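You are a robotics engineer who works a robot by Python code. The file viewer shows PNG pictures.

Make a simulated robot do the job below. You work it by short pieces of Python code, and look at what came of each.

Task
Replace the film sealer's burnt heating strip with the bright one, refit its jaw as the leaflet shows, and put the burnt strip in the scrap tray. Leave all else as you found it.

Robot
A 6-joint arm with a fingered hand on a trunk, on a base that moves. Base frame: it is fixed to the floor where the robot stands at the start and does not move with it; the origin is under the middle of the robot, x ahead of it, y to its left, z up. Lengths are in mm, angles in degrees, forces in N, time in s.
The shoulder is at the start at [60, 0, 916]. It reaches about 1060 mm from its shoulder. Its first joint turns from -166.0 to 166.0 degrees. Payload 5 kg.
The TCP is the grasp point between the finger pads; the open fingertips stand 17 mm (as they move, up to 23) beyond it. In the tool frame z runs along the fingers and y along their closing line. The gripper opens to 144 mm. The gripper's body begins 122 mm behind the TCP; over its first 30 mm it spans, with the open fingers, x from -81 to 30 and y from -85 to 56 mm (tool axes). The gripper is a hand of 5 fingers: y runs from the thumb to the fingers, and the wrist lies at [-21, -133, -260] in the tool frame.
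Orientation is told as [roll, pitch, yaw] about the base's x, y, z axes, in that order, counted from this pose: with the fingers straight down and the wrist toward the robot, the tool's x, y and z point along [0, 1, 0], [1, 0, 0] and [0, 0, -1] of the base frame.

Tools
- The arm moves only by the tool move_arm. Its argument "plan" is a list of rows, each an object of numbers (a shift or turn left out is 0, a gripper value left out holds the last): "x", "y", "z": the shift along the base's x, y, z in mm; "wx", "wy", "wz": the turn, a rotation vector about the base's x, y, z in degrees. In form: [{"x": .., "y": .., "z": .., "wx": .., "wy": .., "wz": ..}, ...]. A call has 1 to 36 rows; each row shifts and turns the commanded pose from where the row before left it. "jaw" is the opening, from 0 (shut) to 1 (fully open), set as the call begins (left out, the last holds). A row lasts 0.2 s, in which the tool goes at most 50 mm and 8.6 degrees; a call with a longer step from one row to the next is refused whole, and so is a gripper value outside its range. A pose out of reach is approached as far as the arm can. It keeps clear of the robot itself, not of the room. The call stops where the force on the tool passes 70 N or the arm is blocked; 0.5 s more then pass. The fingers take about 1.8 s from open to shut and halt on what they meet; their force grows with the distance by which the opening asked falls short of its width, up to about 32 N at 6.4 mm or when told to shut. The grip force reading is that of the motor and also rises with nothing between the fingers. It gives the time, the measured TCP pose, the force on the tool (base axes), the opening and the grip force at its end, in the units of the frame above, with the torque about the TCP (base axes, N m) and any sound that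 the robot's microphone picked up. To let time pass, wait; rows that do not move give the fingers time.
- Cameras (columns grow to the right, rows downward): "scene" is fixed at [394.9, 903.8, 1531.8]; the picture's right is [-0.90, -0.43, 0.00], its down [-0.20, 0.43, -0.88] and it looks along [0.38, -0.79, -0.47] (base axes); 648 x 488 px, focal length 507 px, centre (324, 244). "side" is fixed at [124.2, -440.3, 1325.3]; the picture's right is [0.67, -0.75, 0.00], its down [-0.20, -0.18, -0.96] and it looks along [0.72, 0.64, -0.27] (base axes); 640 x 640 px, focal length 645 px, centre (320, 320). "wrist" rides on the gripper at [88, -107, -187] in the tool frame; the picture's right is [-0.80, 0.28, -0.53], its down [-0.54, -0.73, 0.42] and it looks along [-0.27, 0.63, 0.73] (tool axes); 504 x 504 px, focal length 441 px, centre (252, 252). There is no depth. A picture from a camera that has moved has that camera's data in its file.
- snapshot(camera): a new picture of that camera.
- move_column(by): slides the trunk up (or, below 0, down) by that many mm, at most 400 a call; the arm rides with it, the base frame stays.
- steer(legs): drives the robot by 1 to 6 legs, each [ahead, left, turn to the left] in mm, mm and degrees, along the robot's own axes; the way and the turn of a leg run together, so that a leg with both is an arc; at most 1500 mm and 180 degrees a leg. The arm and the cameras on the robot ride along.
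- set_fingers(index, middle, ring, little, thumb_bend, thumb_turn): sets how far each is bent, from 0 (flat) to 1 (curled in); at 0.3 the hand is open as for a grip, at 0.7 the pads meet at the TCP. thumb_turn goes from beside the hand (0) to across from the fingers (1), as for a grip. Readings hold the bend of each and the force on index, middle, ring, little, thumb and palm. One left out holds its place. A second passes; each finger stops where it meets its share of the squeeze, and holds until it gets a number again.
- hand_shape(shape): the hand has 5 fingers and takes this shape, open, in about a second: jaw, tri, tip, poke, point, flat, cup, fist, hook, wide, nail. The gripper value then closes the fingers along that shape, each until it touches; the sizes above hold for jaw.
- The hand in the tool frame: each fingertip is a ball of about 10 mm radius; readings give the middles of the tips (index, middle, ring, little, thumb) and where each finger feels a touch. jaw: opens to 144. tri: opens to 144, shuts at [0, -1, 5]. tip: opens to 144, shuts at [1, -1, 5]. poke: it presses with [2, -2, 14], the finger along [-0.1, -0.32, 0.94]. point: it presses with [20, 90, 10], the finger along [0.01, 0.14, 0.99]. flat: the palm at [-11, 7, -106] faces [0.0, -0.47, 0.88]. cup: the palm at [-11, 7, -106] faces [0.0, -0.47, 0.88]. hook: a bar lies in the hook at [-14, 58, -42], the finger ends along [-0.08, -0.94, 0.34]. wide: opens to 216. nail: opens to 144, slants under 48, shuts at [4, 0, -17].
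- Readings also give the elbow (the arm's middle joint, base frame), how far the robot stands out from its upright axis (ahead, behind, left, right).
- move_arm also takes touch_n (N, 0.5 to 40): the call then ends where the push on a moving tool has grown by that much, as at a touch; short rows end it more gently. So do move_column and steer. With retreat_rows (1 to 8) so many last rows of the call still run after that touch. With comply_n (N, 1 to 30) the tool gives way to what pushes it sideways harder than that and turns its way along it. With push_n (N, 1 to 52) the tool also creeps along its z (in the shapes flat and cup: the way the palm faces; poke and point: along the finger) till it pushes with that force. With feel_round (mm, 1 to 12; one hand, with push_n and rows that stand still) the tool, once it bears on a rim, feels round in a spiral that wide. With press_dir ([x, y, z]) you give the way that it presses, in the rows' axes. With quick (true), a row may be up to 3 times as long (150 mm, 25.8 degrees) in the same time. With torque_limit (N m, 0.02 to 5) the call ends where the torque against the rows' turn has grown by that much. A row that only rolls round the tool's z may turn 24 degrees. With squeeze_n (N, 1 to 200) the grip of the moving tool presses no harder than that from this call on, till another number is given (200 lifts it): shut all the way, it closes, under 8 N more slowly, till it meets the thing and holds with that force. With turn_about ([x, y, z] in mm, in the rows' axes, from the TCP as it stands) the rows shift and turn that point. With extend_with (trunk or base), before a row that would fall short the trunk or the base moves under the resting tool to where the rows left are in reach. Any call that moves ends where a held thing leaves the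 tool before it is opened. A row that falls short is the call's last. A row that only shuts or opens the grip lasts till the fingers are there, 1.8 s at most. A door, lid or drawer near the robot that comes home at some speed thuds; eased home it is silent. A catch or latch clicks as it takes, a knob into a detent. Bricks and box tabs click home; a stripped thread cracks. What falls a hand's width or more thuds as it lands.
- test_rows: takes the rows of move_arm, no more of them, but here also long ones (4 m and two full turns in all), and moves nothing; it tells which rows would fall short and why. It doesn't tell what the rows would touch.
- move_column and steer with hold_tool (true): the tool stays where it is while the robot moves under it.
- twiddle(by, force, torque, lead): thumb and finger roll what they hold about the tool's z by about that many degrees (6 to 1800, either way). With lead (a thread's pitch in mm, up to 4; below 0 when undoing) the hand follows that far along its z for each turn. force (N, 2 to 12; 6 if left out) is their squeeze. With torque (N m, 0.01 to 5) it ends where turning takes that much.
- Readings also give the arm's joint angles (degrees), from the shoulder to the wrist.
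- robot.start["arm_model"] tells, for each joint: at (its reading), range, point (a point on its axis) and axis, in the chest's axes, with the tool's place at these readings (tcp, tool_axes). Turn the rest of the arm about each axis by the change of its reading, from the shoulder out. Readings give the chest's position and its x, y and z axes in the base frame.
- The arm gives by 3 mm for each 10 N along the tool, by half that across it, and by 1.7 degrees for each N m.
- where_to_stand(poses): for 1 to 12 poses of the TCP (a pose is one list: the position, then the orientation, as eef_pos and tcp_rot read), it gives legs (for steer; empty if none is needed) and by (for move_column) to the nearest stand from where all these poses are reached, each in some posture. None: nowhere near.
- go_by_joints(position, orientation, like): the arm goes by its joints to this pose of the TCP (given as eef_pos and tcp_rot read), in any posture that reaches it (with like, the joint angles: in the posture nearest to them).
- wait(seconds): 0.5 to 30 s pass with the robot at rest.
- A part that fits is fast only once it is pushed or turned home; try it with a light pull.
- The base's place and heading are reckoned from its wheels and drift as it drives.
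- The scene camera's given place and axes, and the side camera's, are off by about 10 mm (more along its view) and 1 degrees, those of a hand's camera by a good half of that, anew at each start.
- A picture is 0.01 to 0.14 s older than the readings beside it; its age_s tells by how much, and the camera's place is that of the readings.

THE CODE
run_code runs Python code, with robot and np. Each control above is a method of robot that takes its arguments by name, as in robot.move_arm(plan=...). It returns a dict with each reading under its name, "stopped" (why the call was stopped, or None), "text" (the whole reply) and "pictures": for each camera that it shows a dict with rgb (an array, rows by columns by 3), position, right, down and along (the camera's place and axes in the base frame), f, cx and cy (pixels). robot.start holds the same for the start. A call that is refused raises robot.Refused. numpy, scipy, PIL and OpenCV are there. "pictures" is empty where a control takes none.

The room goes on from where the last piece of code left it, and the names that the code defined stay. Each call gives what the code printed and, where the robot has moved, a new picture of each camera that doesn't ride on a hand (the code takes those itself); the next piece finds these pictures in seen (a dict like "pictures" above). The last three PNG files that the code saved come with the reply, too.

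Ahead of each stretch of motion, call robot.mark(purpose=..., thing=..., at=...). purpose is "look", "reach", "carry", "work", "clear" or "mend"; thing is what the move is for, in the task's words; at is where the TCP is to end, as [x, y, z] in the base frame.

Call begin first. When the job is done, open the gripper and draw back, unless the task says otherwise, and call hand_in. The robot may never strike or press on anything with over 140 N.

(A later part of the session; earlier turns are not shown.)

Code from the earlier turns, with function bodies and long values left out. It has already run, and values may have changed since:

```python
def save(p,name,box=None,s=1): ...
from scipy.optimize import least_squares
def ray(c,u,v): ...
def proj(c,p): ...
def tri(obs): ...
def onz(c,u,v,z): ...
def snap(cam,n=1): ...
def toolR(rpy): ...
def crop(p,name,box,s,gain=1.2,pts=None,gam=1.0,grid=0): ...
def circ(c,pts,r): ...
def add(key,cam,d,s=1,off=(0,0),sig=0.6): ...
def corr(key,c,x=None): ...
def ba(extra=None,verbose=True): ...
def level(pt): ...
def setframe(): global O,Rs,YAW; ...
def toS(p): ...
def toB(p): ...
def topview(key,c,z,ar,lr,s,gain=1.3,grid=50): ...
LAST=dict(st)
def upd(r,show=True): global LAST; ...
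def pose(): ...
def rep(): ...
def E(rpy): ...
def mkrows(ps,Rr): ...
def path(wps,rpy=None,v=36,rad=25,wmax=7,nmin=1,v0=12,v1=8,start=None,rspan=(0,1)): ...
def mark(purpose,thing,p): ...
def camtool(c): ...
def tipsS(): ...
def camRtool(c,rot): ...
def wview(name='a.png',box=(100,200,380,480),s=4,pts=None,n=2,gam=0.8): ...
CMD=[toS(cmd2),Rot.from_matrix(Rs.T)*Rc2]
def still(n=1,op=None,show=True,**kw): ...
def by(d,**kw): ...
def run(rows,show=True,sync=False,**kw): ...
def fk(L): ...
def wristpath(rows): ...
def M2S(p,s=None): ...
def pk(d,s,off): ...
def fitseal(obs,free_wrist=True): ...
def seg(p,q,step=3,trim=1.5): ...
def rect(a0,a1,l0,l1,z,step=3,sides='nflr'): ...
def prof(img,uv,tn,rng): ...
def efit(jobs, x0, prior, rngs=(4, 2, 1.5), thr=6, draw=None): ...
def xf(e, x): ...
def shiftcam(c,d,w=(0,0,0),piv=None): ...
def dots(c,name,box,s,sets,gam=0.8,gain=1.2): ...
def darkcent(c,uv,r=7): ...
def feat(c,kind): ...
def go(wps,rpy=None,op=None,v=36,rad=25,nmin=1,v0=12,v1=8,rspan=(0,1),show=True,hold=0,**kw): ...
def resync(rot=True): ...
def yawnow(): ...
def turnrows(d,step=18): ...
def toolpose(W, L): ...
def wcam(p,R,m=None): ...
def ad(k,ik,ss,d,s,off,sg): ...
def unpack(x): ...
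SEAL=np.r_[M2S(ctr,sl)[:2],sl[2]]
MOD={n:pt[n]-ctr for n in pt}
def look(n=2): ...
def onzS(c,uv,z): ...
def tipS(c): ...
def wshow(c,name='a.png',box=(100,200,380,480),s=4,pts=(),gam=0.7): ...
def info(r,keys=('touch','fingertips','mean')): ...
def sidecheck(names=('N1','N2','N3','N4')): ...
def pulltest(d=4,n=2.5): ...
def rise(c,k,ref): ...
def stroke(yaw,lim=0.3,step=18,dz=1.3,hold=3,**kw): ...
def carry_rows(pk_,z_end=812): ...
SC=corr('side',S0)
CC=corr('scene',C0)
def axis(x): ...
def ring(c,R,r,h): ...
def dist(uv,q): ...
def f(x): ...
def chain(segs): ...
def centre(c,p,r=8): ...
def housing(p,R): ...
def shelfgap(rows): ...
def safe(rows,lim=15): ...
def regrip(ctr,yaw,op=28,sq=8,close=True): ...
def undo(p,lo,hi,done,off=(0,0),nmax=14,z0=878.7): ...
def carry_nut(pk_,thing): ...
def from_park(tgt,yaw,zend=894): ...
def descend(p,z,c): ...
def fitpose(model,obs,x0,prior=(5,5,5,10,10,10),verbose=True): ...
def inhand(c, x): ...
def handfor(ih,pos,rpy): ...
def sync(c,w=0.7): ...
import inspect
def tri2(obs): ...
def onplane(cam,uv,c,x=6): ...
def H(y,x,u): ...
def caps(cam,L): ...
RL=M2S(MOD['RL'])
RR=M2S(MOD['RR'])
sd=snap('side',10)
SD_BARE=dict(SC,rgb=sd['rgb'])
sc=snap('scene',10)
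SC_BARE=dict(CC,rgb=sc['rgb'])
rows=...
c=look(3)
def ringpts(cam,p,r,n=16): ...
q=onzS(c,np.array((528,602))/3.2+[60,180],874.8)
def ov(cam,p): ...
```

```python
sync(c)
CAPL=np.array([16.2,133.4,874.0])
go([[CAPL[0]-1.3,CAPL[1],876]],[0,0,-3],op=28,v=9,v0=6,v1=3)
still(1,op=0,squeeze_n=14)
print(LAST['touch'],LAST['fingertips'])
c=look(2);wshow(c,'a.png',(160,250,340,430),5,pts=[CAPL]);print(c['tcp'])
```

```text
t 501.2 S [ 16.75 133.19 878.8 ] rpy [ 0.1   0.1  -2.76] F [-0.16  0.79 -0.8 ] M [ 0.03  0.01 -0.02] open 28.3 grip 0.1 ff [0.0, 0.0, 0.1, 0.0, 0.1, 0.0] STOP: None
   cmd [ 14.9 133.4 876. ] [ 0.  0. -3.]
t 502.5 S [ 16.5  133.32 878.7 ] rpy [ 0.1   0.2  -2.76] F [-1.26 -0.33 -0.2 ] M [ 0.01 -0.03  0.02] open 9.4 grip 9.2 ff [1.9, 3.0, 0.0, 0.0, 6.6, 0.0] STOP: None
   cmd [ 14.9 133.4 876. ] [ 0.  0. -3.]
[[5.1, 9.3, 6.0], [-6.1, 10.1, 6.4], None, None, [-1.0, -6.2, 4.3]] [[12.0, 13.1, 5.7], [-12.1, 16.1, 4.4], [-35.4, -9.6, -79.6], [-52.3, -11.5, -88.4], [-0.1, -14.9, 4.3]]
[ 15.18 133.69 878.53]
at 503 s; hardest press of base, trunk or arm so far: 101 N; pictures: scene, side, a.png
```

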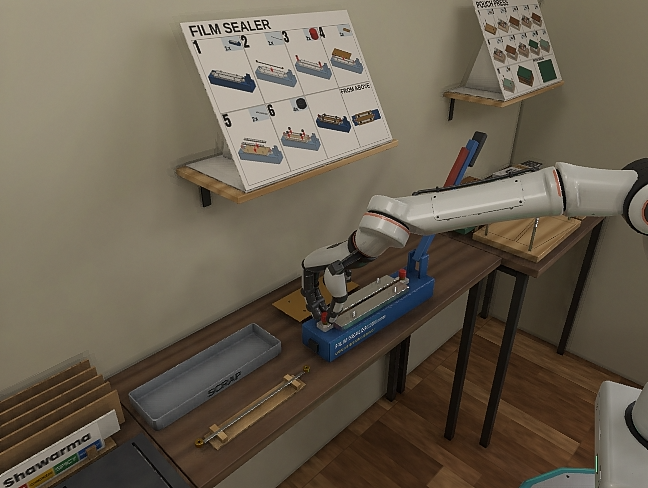

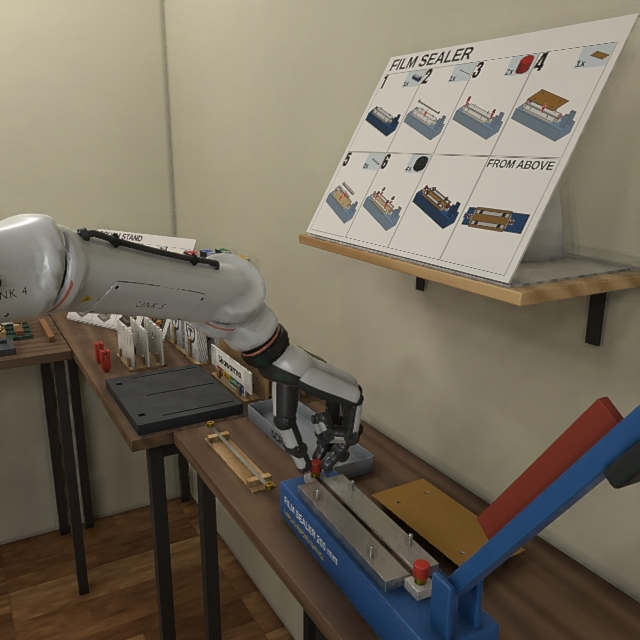

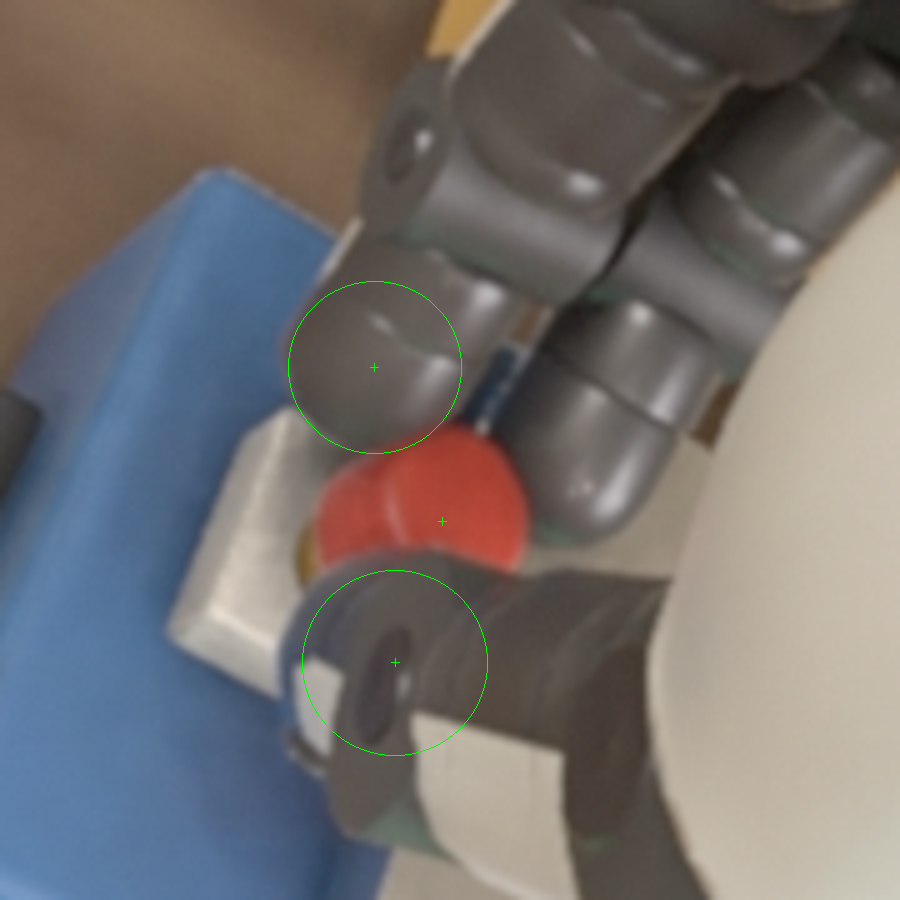

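```python
mark('mend','left red cap',[CAPL[0]-0.5,CAPL[1],875.5])
rows=[dict(x=0)]+path([CMD[0]+[0.3,0,-3.3]],None,start=tuple(CMD),v=2,v0=2,v1=2)
run(rows,jaw=19/144)
c=look(1);print(c['tcp'])
if abs((c['tcp'][2]+pose()[0][2])/2-875.3)<1.3:
    still(1,op=0,squeeze_n=14)
    print(LAST['touch'],LAST['fingertips'])
c=look(2);wshow(c,'a.png',(160,250,340,430),5,pts=[CAPL]);print(c['tcp'])
```

```text
t 504.4 S [ 15.31 131.85 874.9 ] rpy [ 0.1   0.2  -2.76] F [-0.03  0.41 -0.3 ] M [-0.02  0.03  0.04] open 18.1 grip 0.0 ff [0.1, 0.0, 0.1, 0.0, 0.0, 0.0] STOP: None
   cmd [ 15.2 133.4 872.7] [ 0.  0. -3.]
[ 15.51 132.84 874.76]
t 505.3 S [ 15.02 132.07 874.6 ] rpy [ 0.1   0.2  -2.76] F [-1.83 -0.2  -0.3 ] M [ 0.01 -0.04  0.04] open 8.5 grip 9.7 ff [2.7, 4.1, 0.0, 0.0, 7.4, 0.0] STOP: None
   cmd [ 15.2 133.4 872.7] [ 0.  0. -3.]
[[5.3, 9.5, 4.9], [-7.0, 9.3, 6.0], None, None, [-1.4, -5.5, 4.3]] [[11.3, 14.0, 6.0], [-12.2, 15.0, 6.5], [-35.2, -9.8, -80.7], [-51.2, -11.2, -90.2], [-0.4, -15.1, 3.2]]
[ 15.27 133.03 874.5 ]
at 505 s; hardest press of base, trunk or arm so far: 101 N; pictures: scene, side, a.png
```

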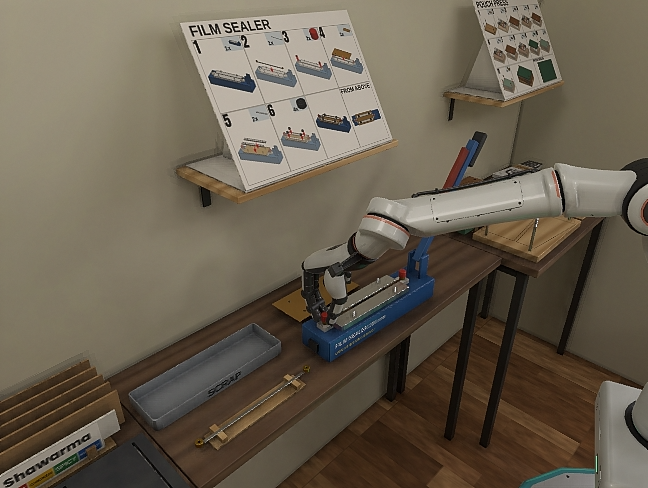

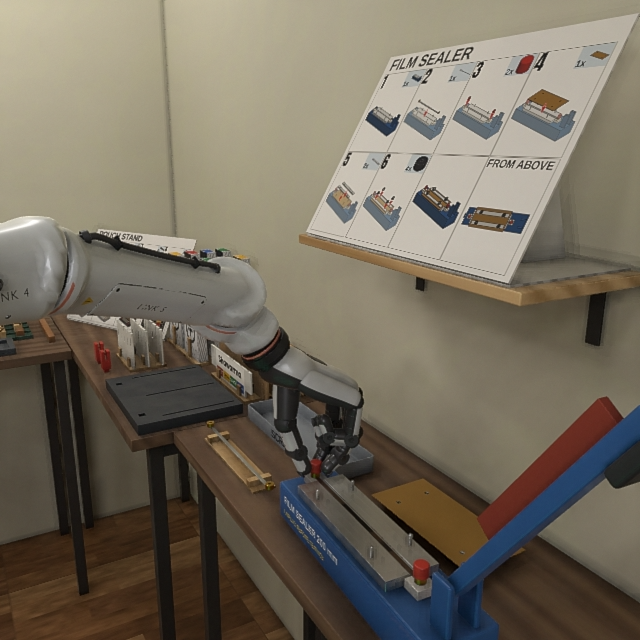

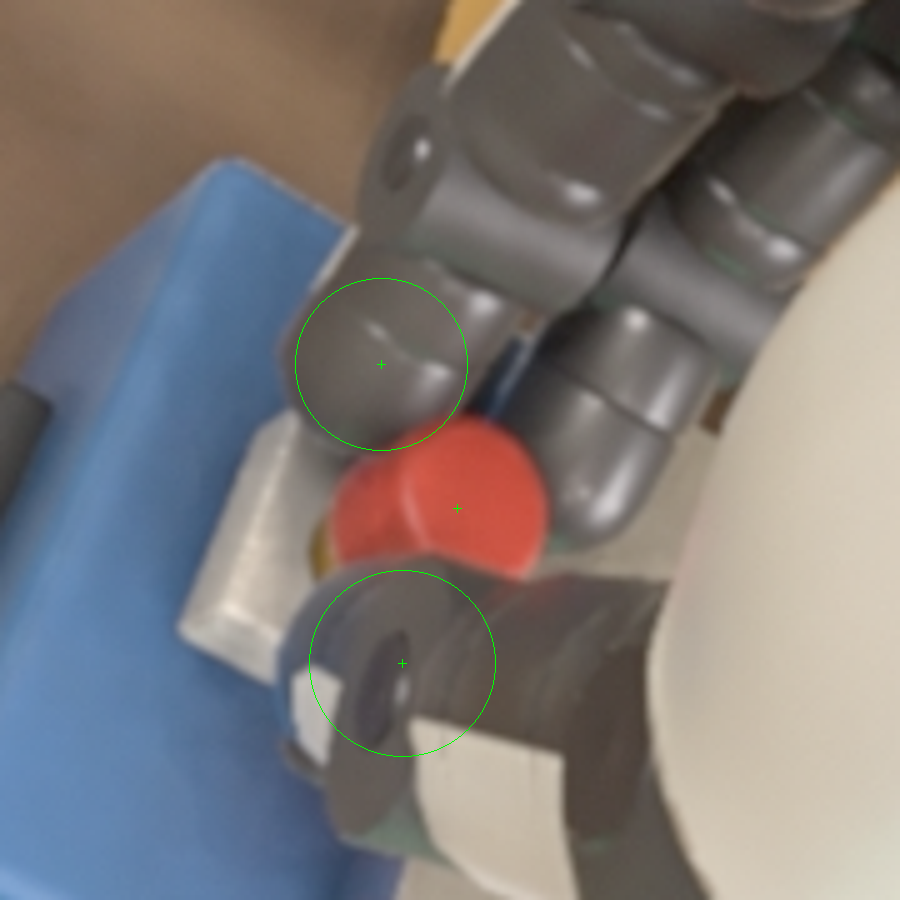

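```python
mark('work','left red cap',[15.2,133,886])
CMD[0][2]=874.0
z0=pose()[0][2]
rows=path([CMD[0]+[-0.3,0,9]],None,start=tuple(CMD),v=1.5,v0=1.5,v1=1.5)
r=run(rows,touch_n=8)
print(r['text'])
c=look(2);wshow(c,'a.png',(160,250,340,430),5,pts=[CAPL]);print(c['tcp'])
sd=snap('side',4);crop(sd,'b.png',(285,430,365,510),12,gam=0.7)
```

```text
t 507.2 S [ 16.31 133.25 882.5 ] rpy [ 0.1   0.1  -2.76] F [ 0.03  0.22 -0.2 ] M [-0.01  0.01  0.02] open 6.9 grip 14.0 ff [6.4, 9.1, 0.0, 0.1, 12.2, 0.0] STOP: None
   cmd [ 14.9 133.4 883. ] [ 0.  0. -3.]
   !! heard: pop
t: 507.2
eef_pos: [757.8, 119.7, 882.5]
tcp_rot: [0.1, 0.1, -21.6]
wrist_force: [0.1, 0.2, -0.2]
moment: [-0.01, 0.01, 0.02]
opening: 6.9
finger_force: 14.0
shape: tri
bend: [0.68, 0.67, 1.0, 1.0, 0.68, 1.0]
finger forces: [6.4, 9.1, 0.0, 0.1, 12.2, 0.0]
fingertips: [[12.5, 13.8, 5.2], [-11.5, 14.2, 5.7], [-36.4, -6.5, -93.0], [-51.6, -8.3, -100.3], [1.2, -12.0, 4.0]]
touch: [[7.3, 10.8, 2.9], [-6.5, 9.1, 6.0], -, -, [1.3, -5.1, 4.9]]
joint angles: [-14.7, 23.9, 0.0, 82.4, -43.7, 54.1, 37.4]
elbow: [232.8, 42.1, 1223.6]
joints allow a turn about the tool's z of: [70.0, -110.0]
trunk travel left (down, up): [-323.0, 267.0]
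robot x, y, heading: [1.4, -0.8, 0.2]
stands out: [824.0, 319.0, 319.0, 319.0]
chest position: [2.5, -0.7, 913.9]
chest axes: [[1.0, -0.0001, -0.0013], [0.0001, 1.0, -0.0008], [0.0013, 0.0008, 1.0]]
heard: pop
hardest press of base, trunk or arm so far: 101 N
stops so far: 2
[ 15.86 134.13 882.72]
at 507 s; hardest press of base, trunk or arm so far: 101 N; pictures: scene, side, a.png, b.png
```

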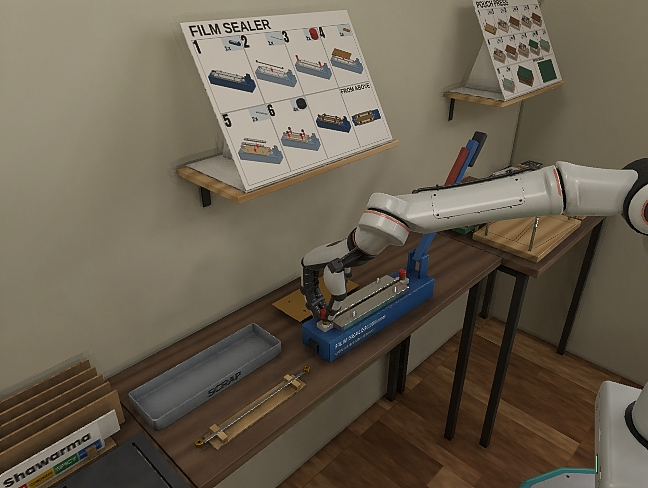

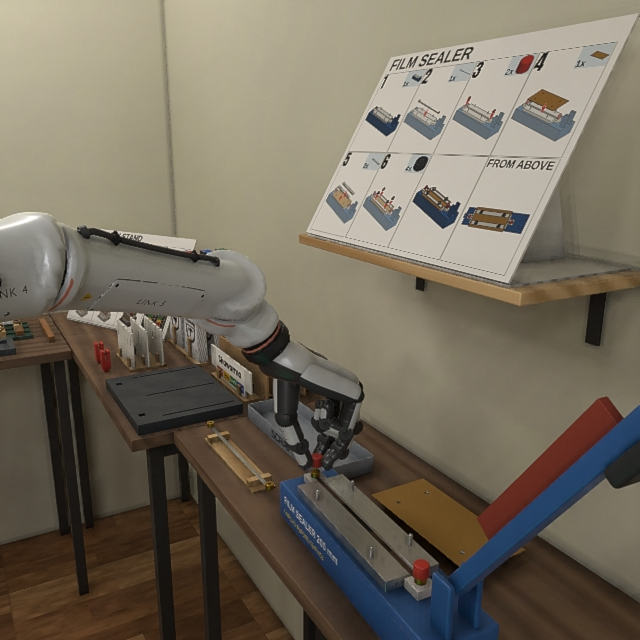

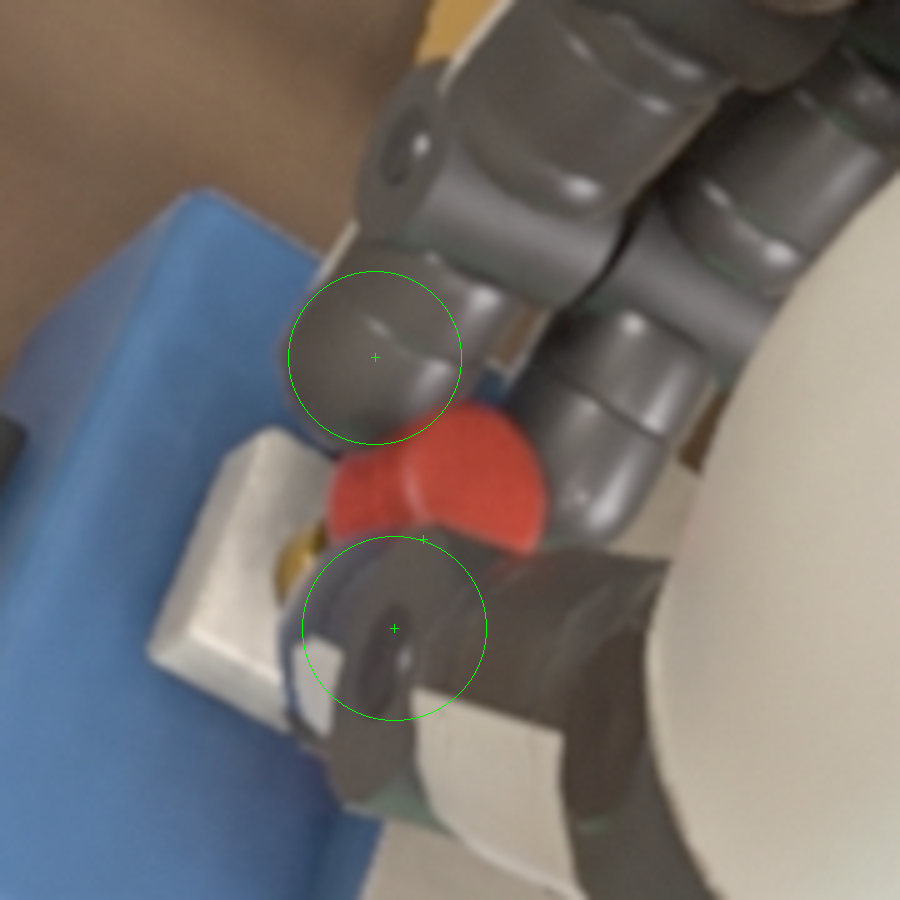

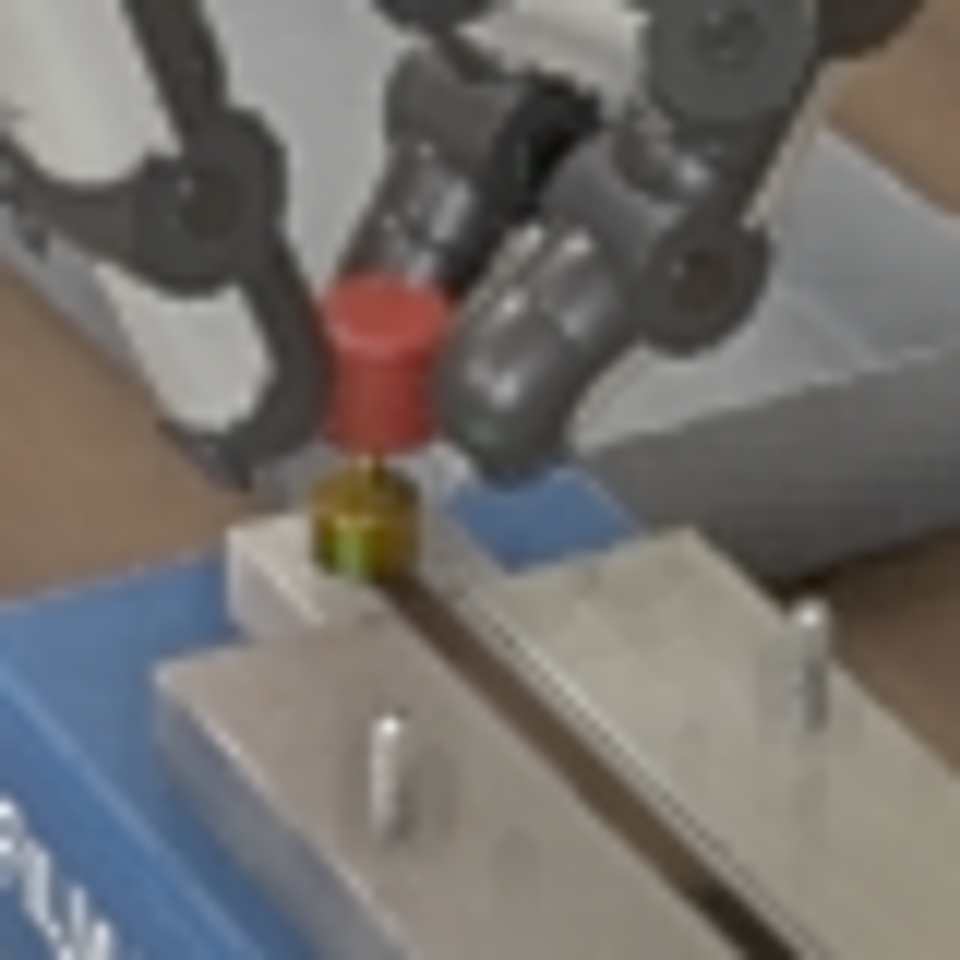

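```python
CAP_IH=c
sync(c)
PKL=np.array([134.,163.,797.5])
mark('carry','left red cap',PKL)
rows=chain([([[CMD[0][0],CMD[0][1],897],[122,158,884],[PKL[0],PKL[1],840],PKL+[0,0,8]],[0,0,-3],dict(v=30,v0=6,v1=6,rad=14))])
print(len(rows),shelfgap(rows).min())
run(safe(rows),squeeze_n=10)
c=look(2);wshow(c,'a.png',(160,250,340,430),5);print(c['tcp'])
rows=path([PKL+[0,0,-5]],None,start=tuple(CMD),v=1.5,v0=2,v1=1.5)
run(rows,touch_n=2.0)
print(LAST['touch'])
c=look(2);wshow(c,'b.png',(160,250,340,430),5);print(c['tcp'])
sc=snap('scene',6);uv=proj(CC,toB(PKL));crop(sc,'c.png',(uv[0]-35,uv[1]-45,uv[0]+45,uv[1]+20),12,gam=0.7)
```

```text
11 33.76525868157978
t 509.9 S [132.54 162.02 805.7 ] rpy [ 0.1   0.1  -2.76] F [-0.66  0.09  0.  ] M [-0.02 -0.02 -0.03] open 7.4 grip 10.1 ff [5.1, 7.8, 0.0, 0.0, 9.2, 0.0] STOP: None
   cmd [134.  163.  805.5] [ 0.  0. -3.]
[133.09 161.77 805.92]
t 512.1 S [133.37 161.77 799.1 ] rpy [ 0.1   0.2  -2.76] F [-0.42  1.23  1.8 ] M [-0.03  0.01  0.01] open 8.2 grip 10.1 ff [4.6, 7.6, 0.1, 0.0, 9.2, 0.1] STOP: stopped in row 9: the force on the tool changed by as much as was asked; the commanded pose now lies on the row's line, as far along as the tool got
   cmd [134.  163.  799.1] [ 0.  0. -3.]
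[[6.4, 9.5, 4.8], [-8.1, 10.1, 5.6], None, None, [0.2, -7.1, 6.2]]
[133.07 162.77 798.33]
at 512 s; hardest press of base, trunk or arm so far: 101 N; pictures: scene, side, a.png, b.png, c.png
```

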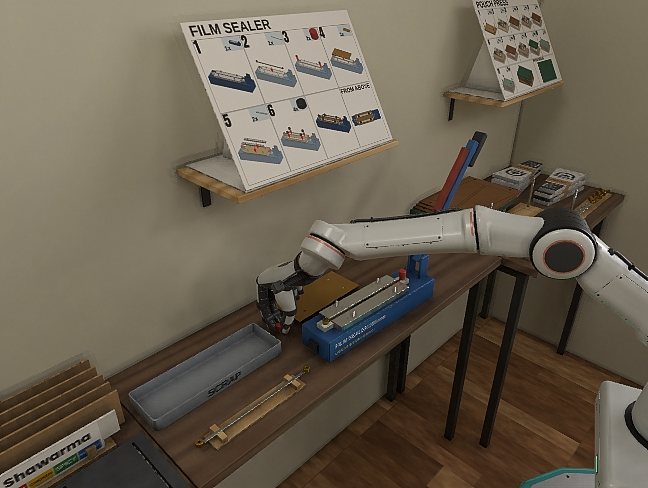

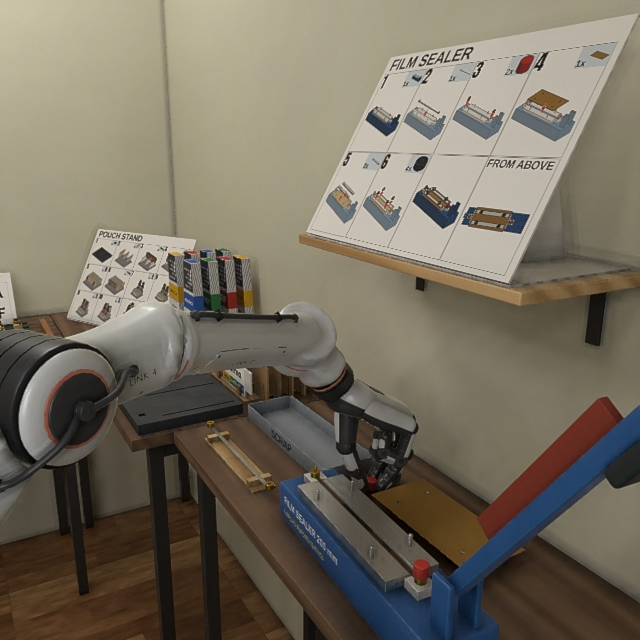

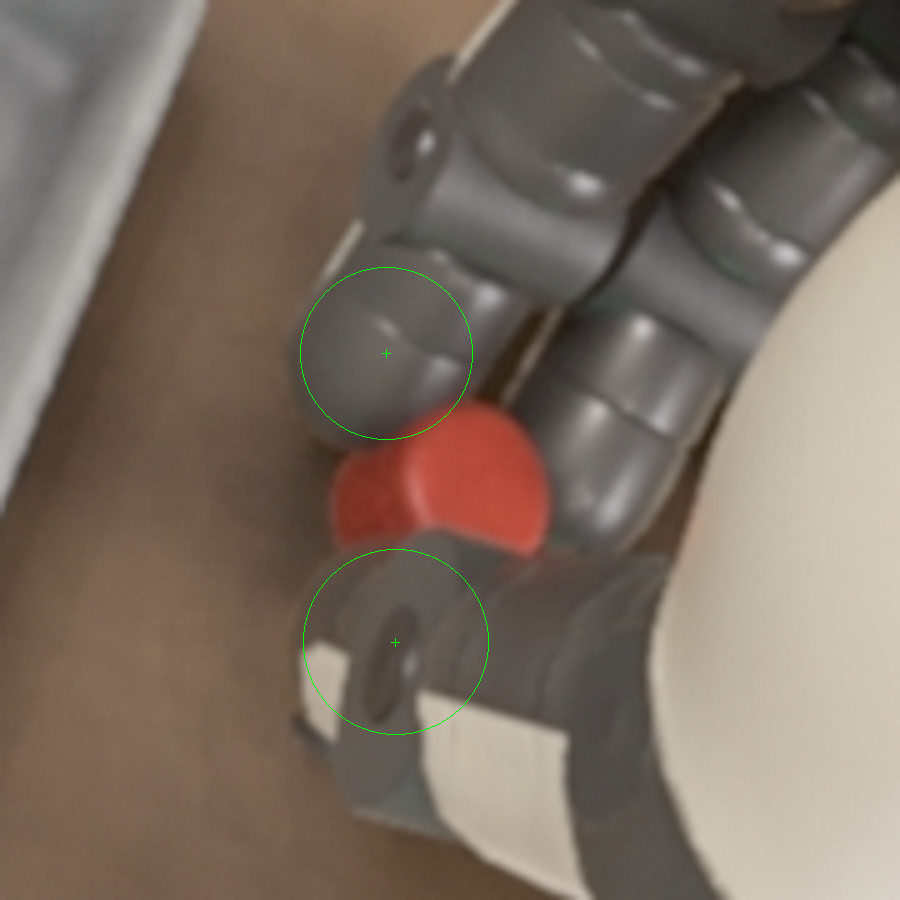

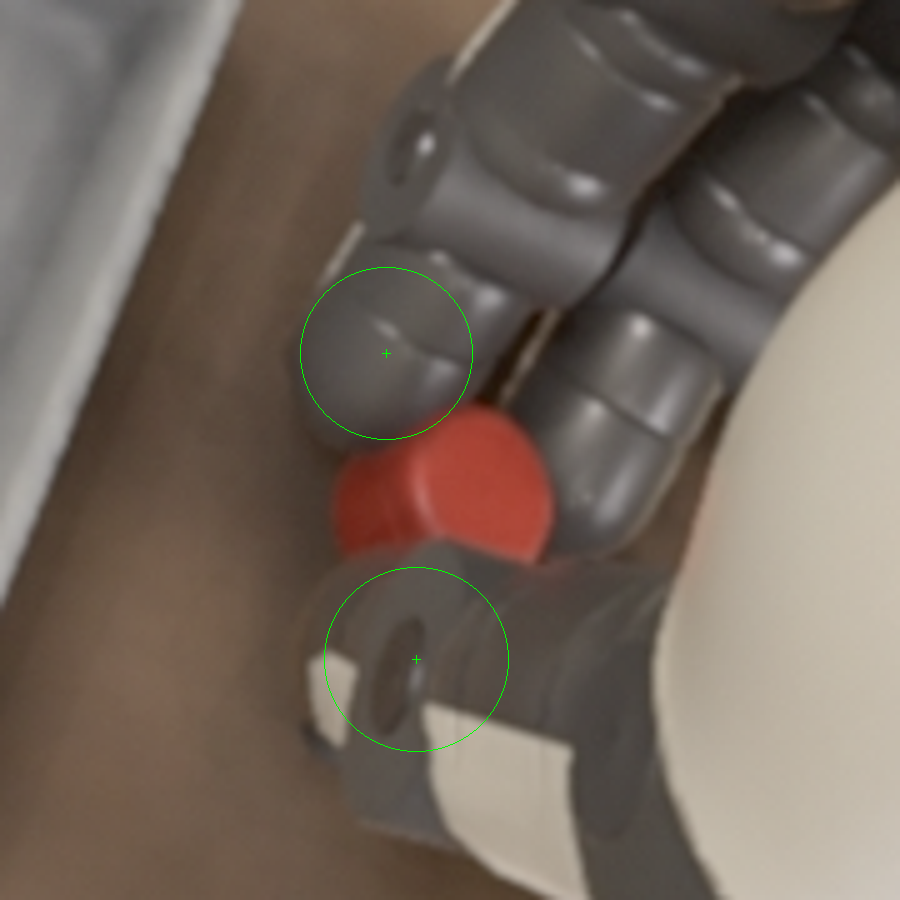

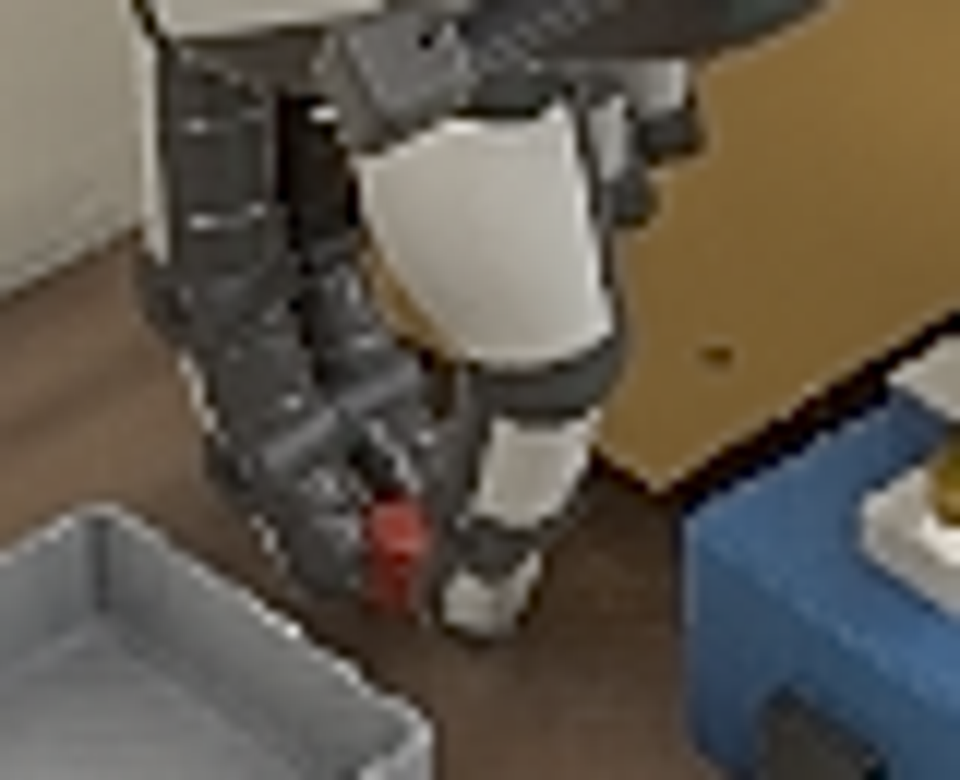

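```python
mark('clear','left red cap',PKL+[0,0,30])
still(2,op=15)
c=look(2);wshow(c,'a.png',(160,250,340,430),5);print(c['tcp'])
sd=snap('side',4);crop(sd,'b.png',(335,440,415,510),12,gam=0.7)
```

```text
t 513.4 S [133.43 161.58 799.1 ] rpy [ 0.1   0.2  -2.76] F [ 0.35 -0.41 -0.3 ] M [ 0.01  0.   -0.02] open 14.2 grip 0.1 ff [0.0, 0.4, 0.0, 0.0, 1.1, 0.1] STOP: None
   cmd [134.  163.  799.1] [ 0.  0. -3.]
[133.16 162.58 798.37]
at 514 s; hardest press of base, trunk or arm so far: 101 N; pictures: scene, side, a.png, b.png
```

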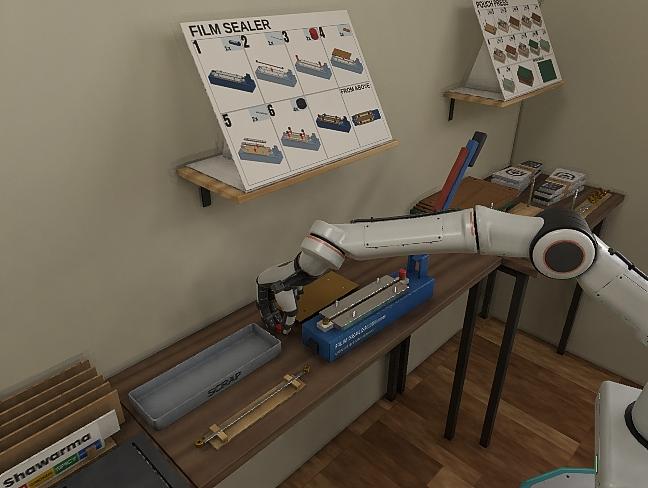

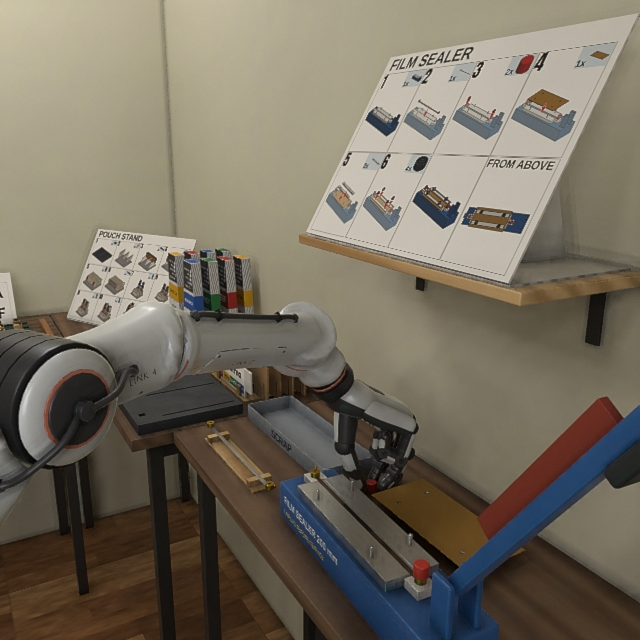

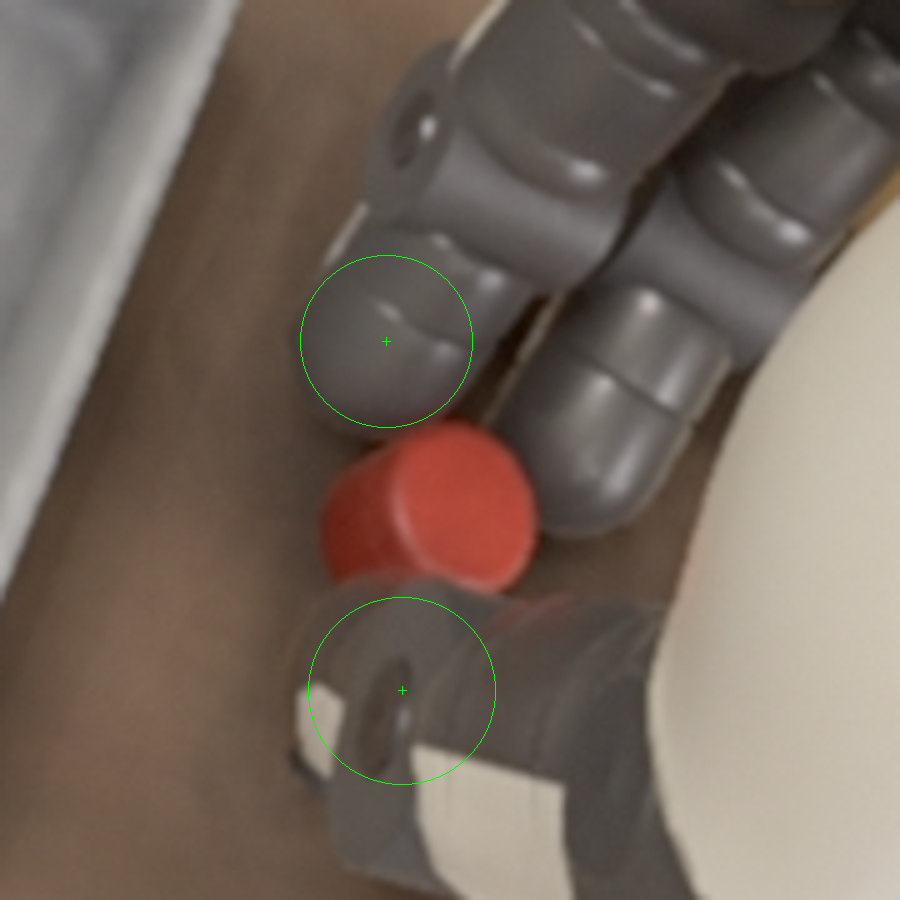

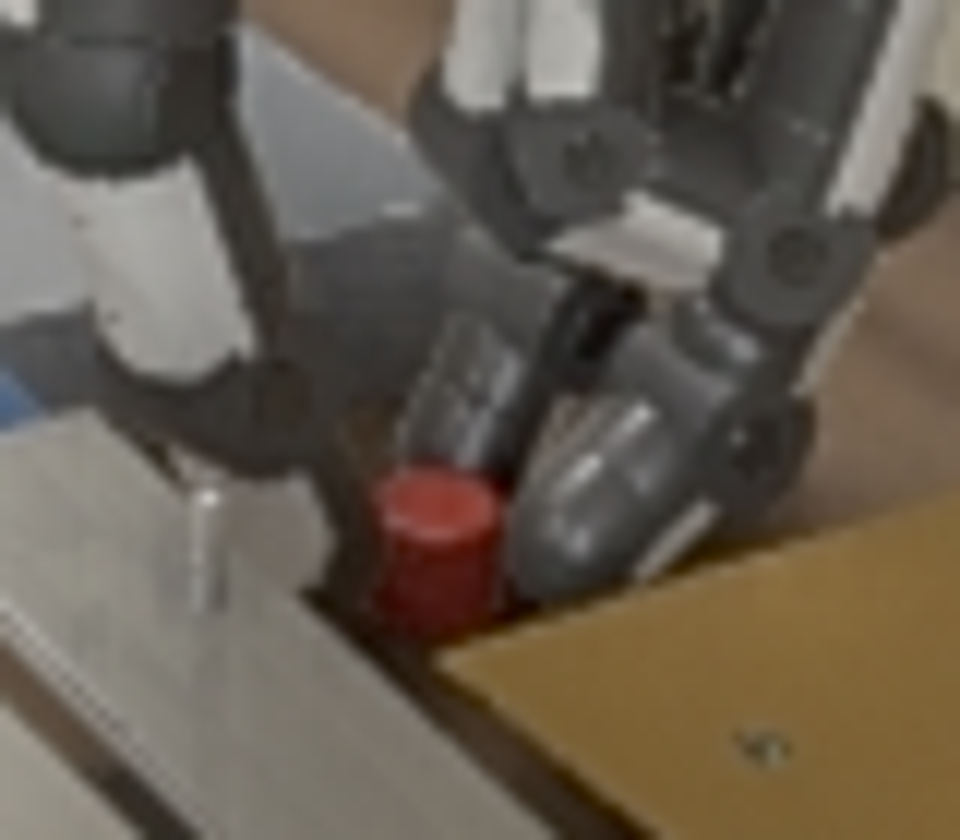

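```python
CAPPK={'L':onzS(c,np.array((466,508))/5+[160,250],794.4)};print(CAPPK)
sd=snap('side',8);SDx=dict(SC,rgb=sd['rgb'])
crop(SDx,'a.png',(400,380,640,640),4.5,gam=0.7)
crop(SC_BARE,'b.png',(380,120,500,300),6,gam=0.7)
```

```text
{'L': array([136.44, 160.36, 794.4 ])}
at 514 s; hardest press of base, trunk or arm so far: 101 N; pictures: a.png, b.png
```

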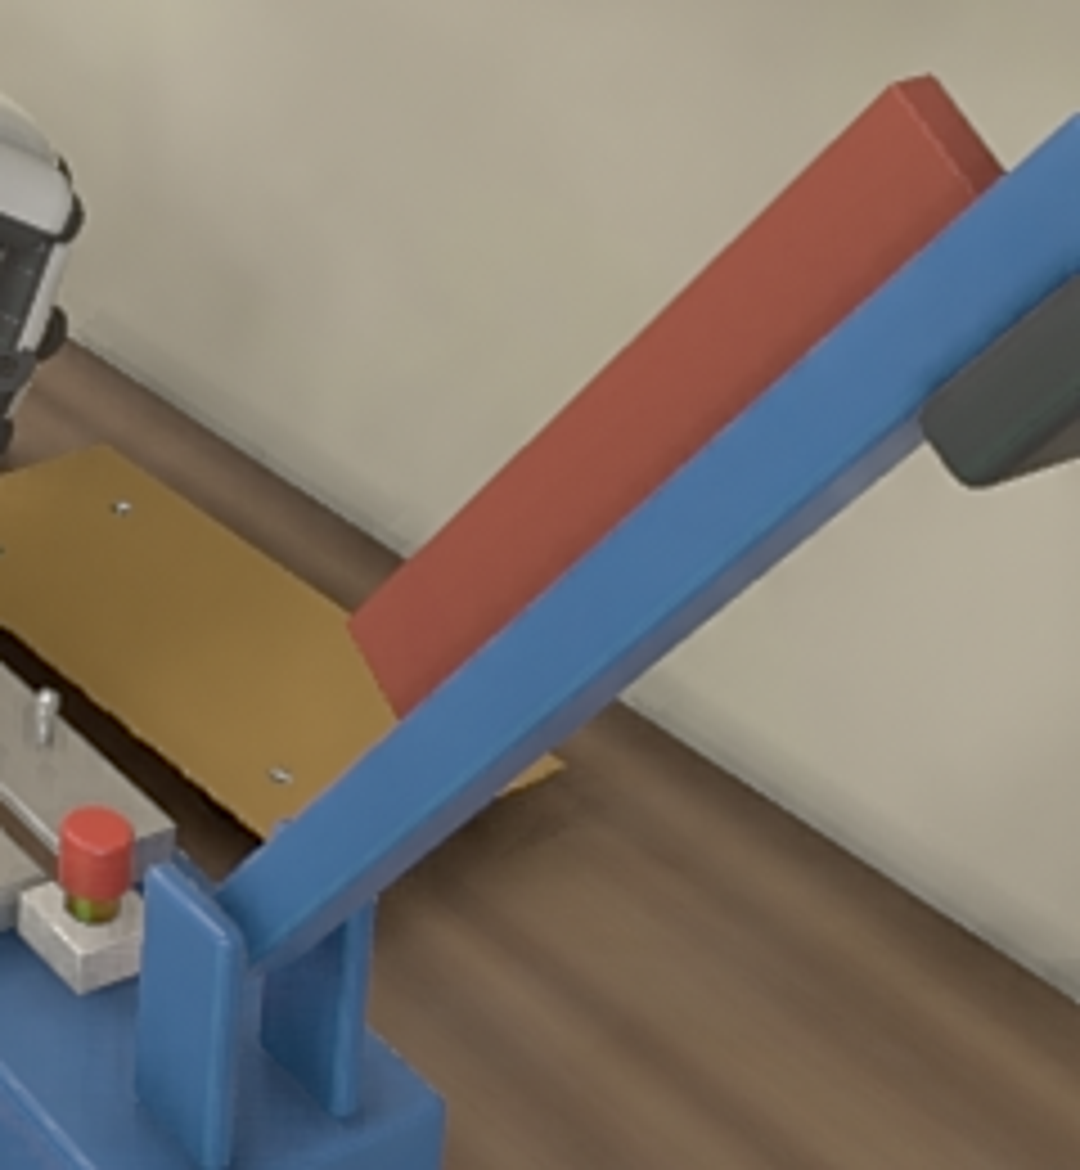

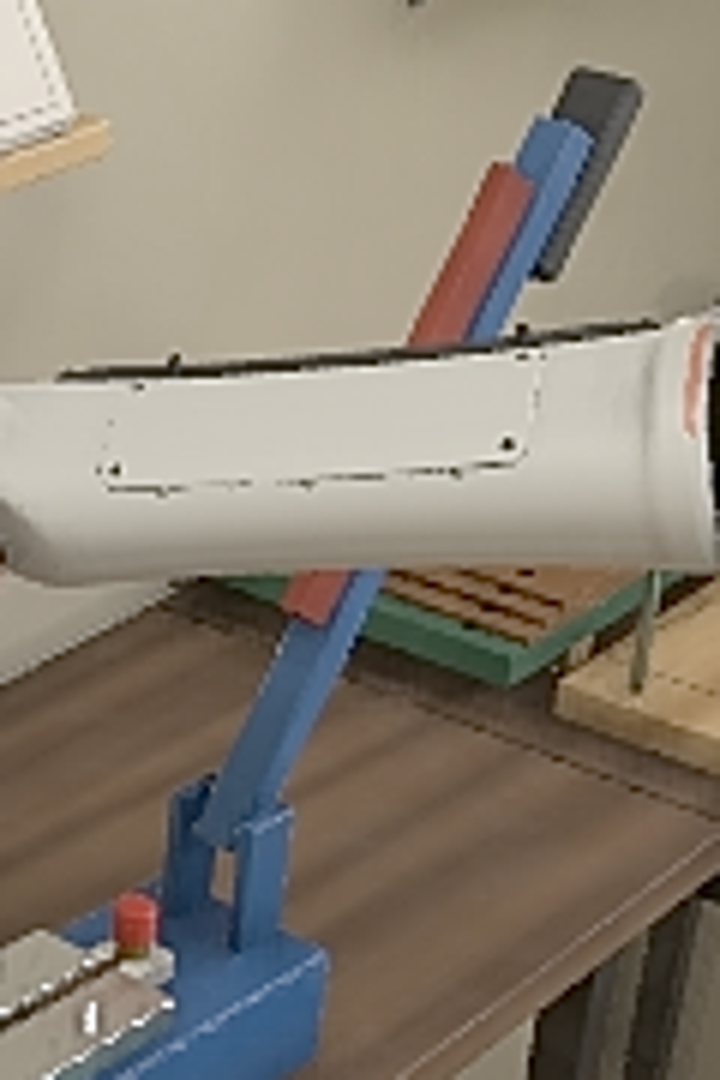

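```python
def sp(uv): return np.array(uv)/4.5+[400,380]
def cp(uv): return np.array(uv)/6+[380,120]
def S2M(p):
    d=np.array(p,float)-[SEAL[0],SEAL[1],0];return E([0,0,-SEAL[2]]).apply(d)
for n,(a,b) in dict(padlow_near=((347,625),(300,612)),padtop_near=((893,85),(508,168)),padtop_far=((932,73),(495,160)),post_near=((148,872),(240,828))).items():
    p,e=tri2([(SC,sp(a)),(CC,cp(b))]);print(n,p,S2M(p),e)
# on the plane M a=-5
def onM(cam,uv,am):
    f=lambda q: proj(cam,toB(M2S([am,q[0],q[1]])))-np.array(uv)
    q=least_squares(f,[-200,950]).x;return M2S([am,q[0],q[1]])
for am in(-4,-6): print(onM(SC,sp((347,625)),am),onM(SC,sp((893,85)),am))
print(onM(SC,sp((215,895)),-11),onM(SC,sp((398,720)),-11))
```

```text
padlow_near [  -5.25 -212.1   981.74] [  -4.93 -216.12  981.74] 0.1320835018802029
padtop_near [  -9.09 -324.28 1143.6 ] [  -3.07 -328.36 1143.6 ] 0.1694329613304717
padtop_far [  -1.99 -325.93 1144.82] [   4.1  -329.64 1144.82] 0.20486648095746318
post_near [ -17.22 -169.66  899.03] [ -19.03 -174.35  899.03] 1.28068593450746
[  -4.27 -211.09  980.81] [ -10.05 -324.95 1144.01]
[  -6.38 -213.17  982.65] [ -12.13 -326.41 1144.97]
[  -9.87 -183.25  898.69] [ -12.49 -234.97  975.2 ]
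at 514 s; hardest press of base, trunk or arm so far: 101 N; pictures: none, as the robot has not moved
```

```python
sync(c)
rows=path([CMD[0]+[0,0,22]],None,start=tuple(CMD),v=10,v0=4,v1=10)
mark('reach','right red cap',[RR[0],RR[1],875])
rows=chain([([CMD[0]+[0,0,45],[120,135,890],[30,-100,905],[RR[0]-1,RR[1],897]],[-5,0,-3],dict(v=36,v0=5,v1=7,rad=22,rspan=(0.15,0.8)))])+[dict(x=0)]
print(len(rows),shelfgap(rows).min())
run(safe(rows),jaw=30/144)
c=look(3);print(c['tcp'])
crop(c,'a.png',(160,290,310,440),6,pts=ov(c,RR),gam=0.7)
sd=snap('side',6);crop(sd,'b.png',(340,430,560,630),5,gam=0.7)
sc=snap('scene',6);crop(sc,'c.png',(255,200,465,360),5.5,gam=0.7)
```

```text
17 29.192267410825732
t 517.2 S [   4.69 -127.88  894.6 ] rpy [-5.2  -0.4  -2.96] F [ 0.32 -0.63 -0.3 ] M [-0.    0.01 -0.02] open 32.4 grip 0.0 ff [0.0, 0.0, 0.1, 0.0, 0.0, 0.1] STOP: None
   cmd [   3.08 -125.64  897.  ] [-5.  0. -3.]
[   5.34 -127.37  894.64]
at 517 s; hardest press of base, trunk or arm so far: 101 N; pictures: scene, side, a.png, b.png, c.png
```

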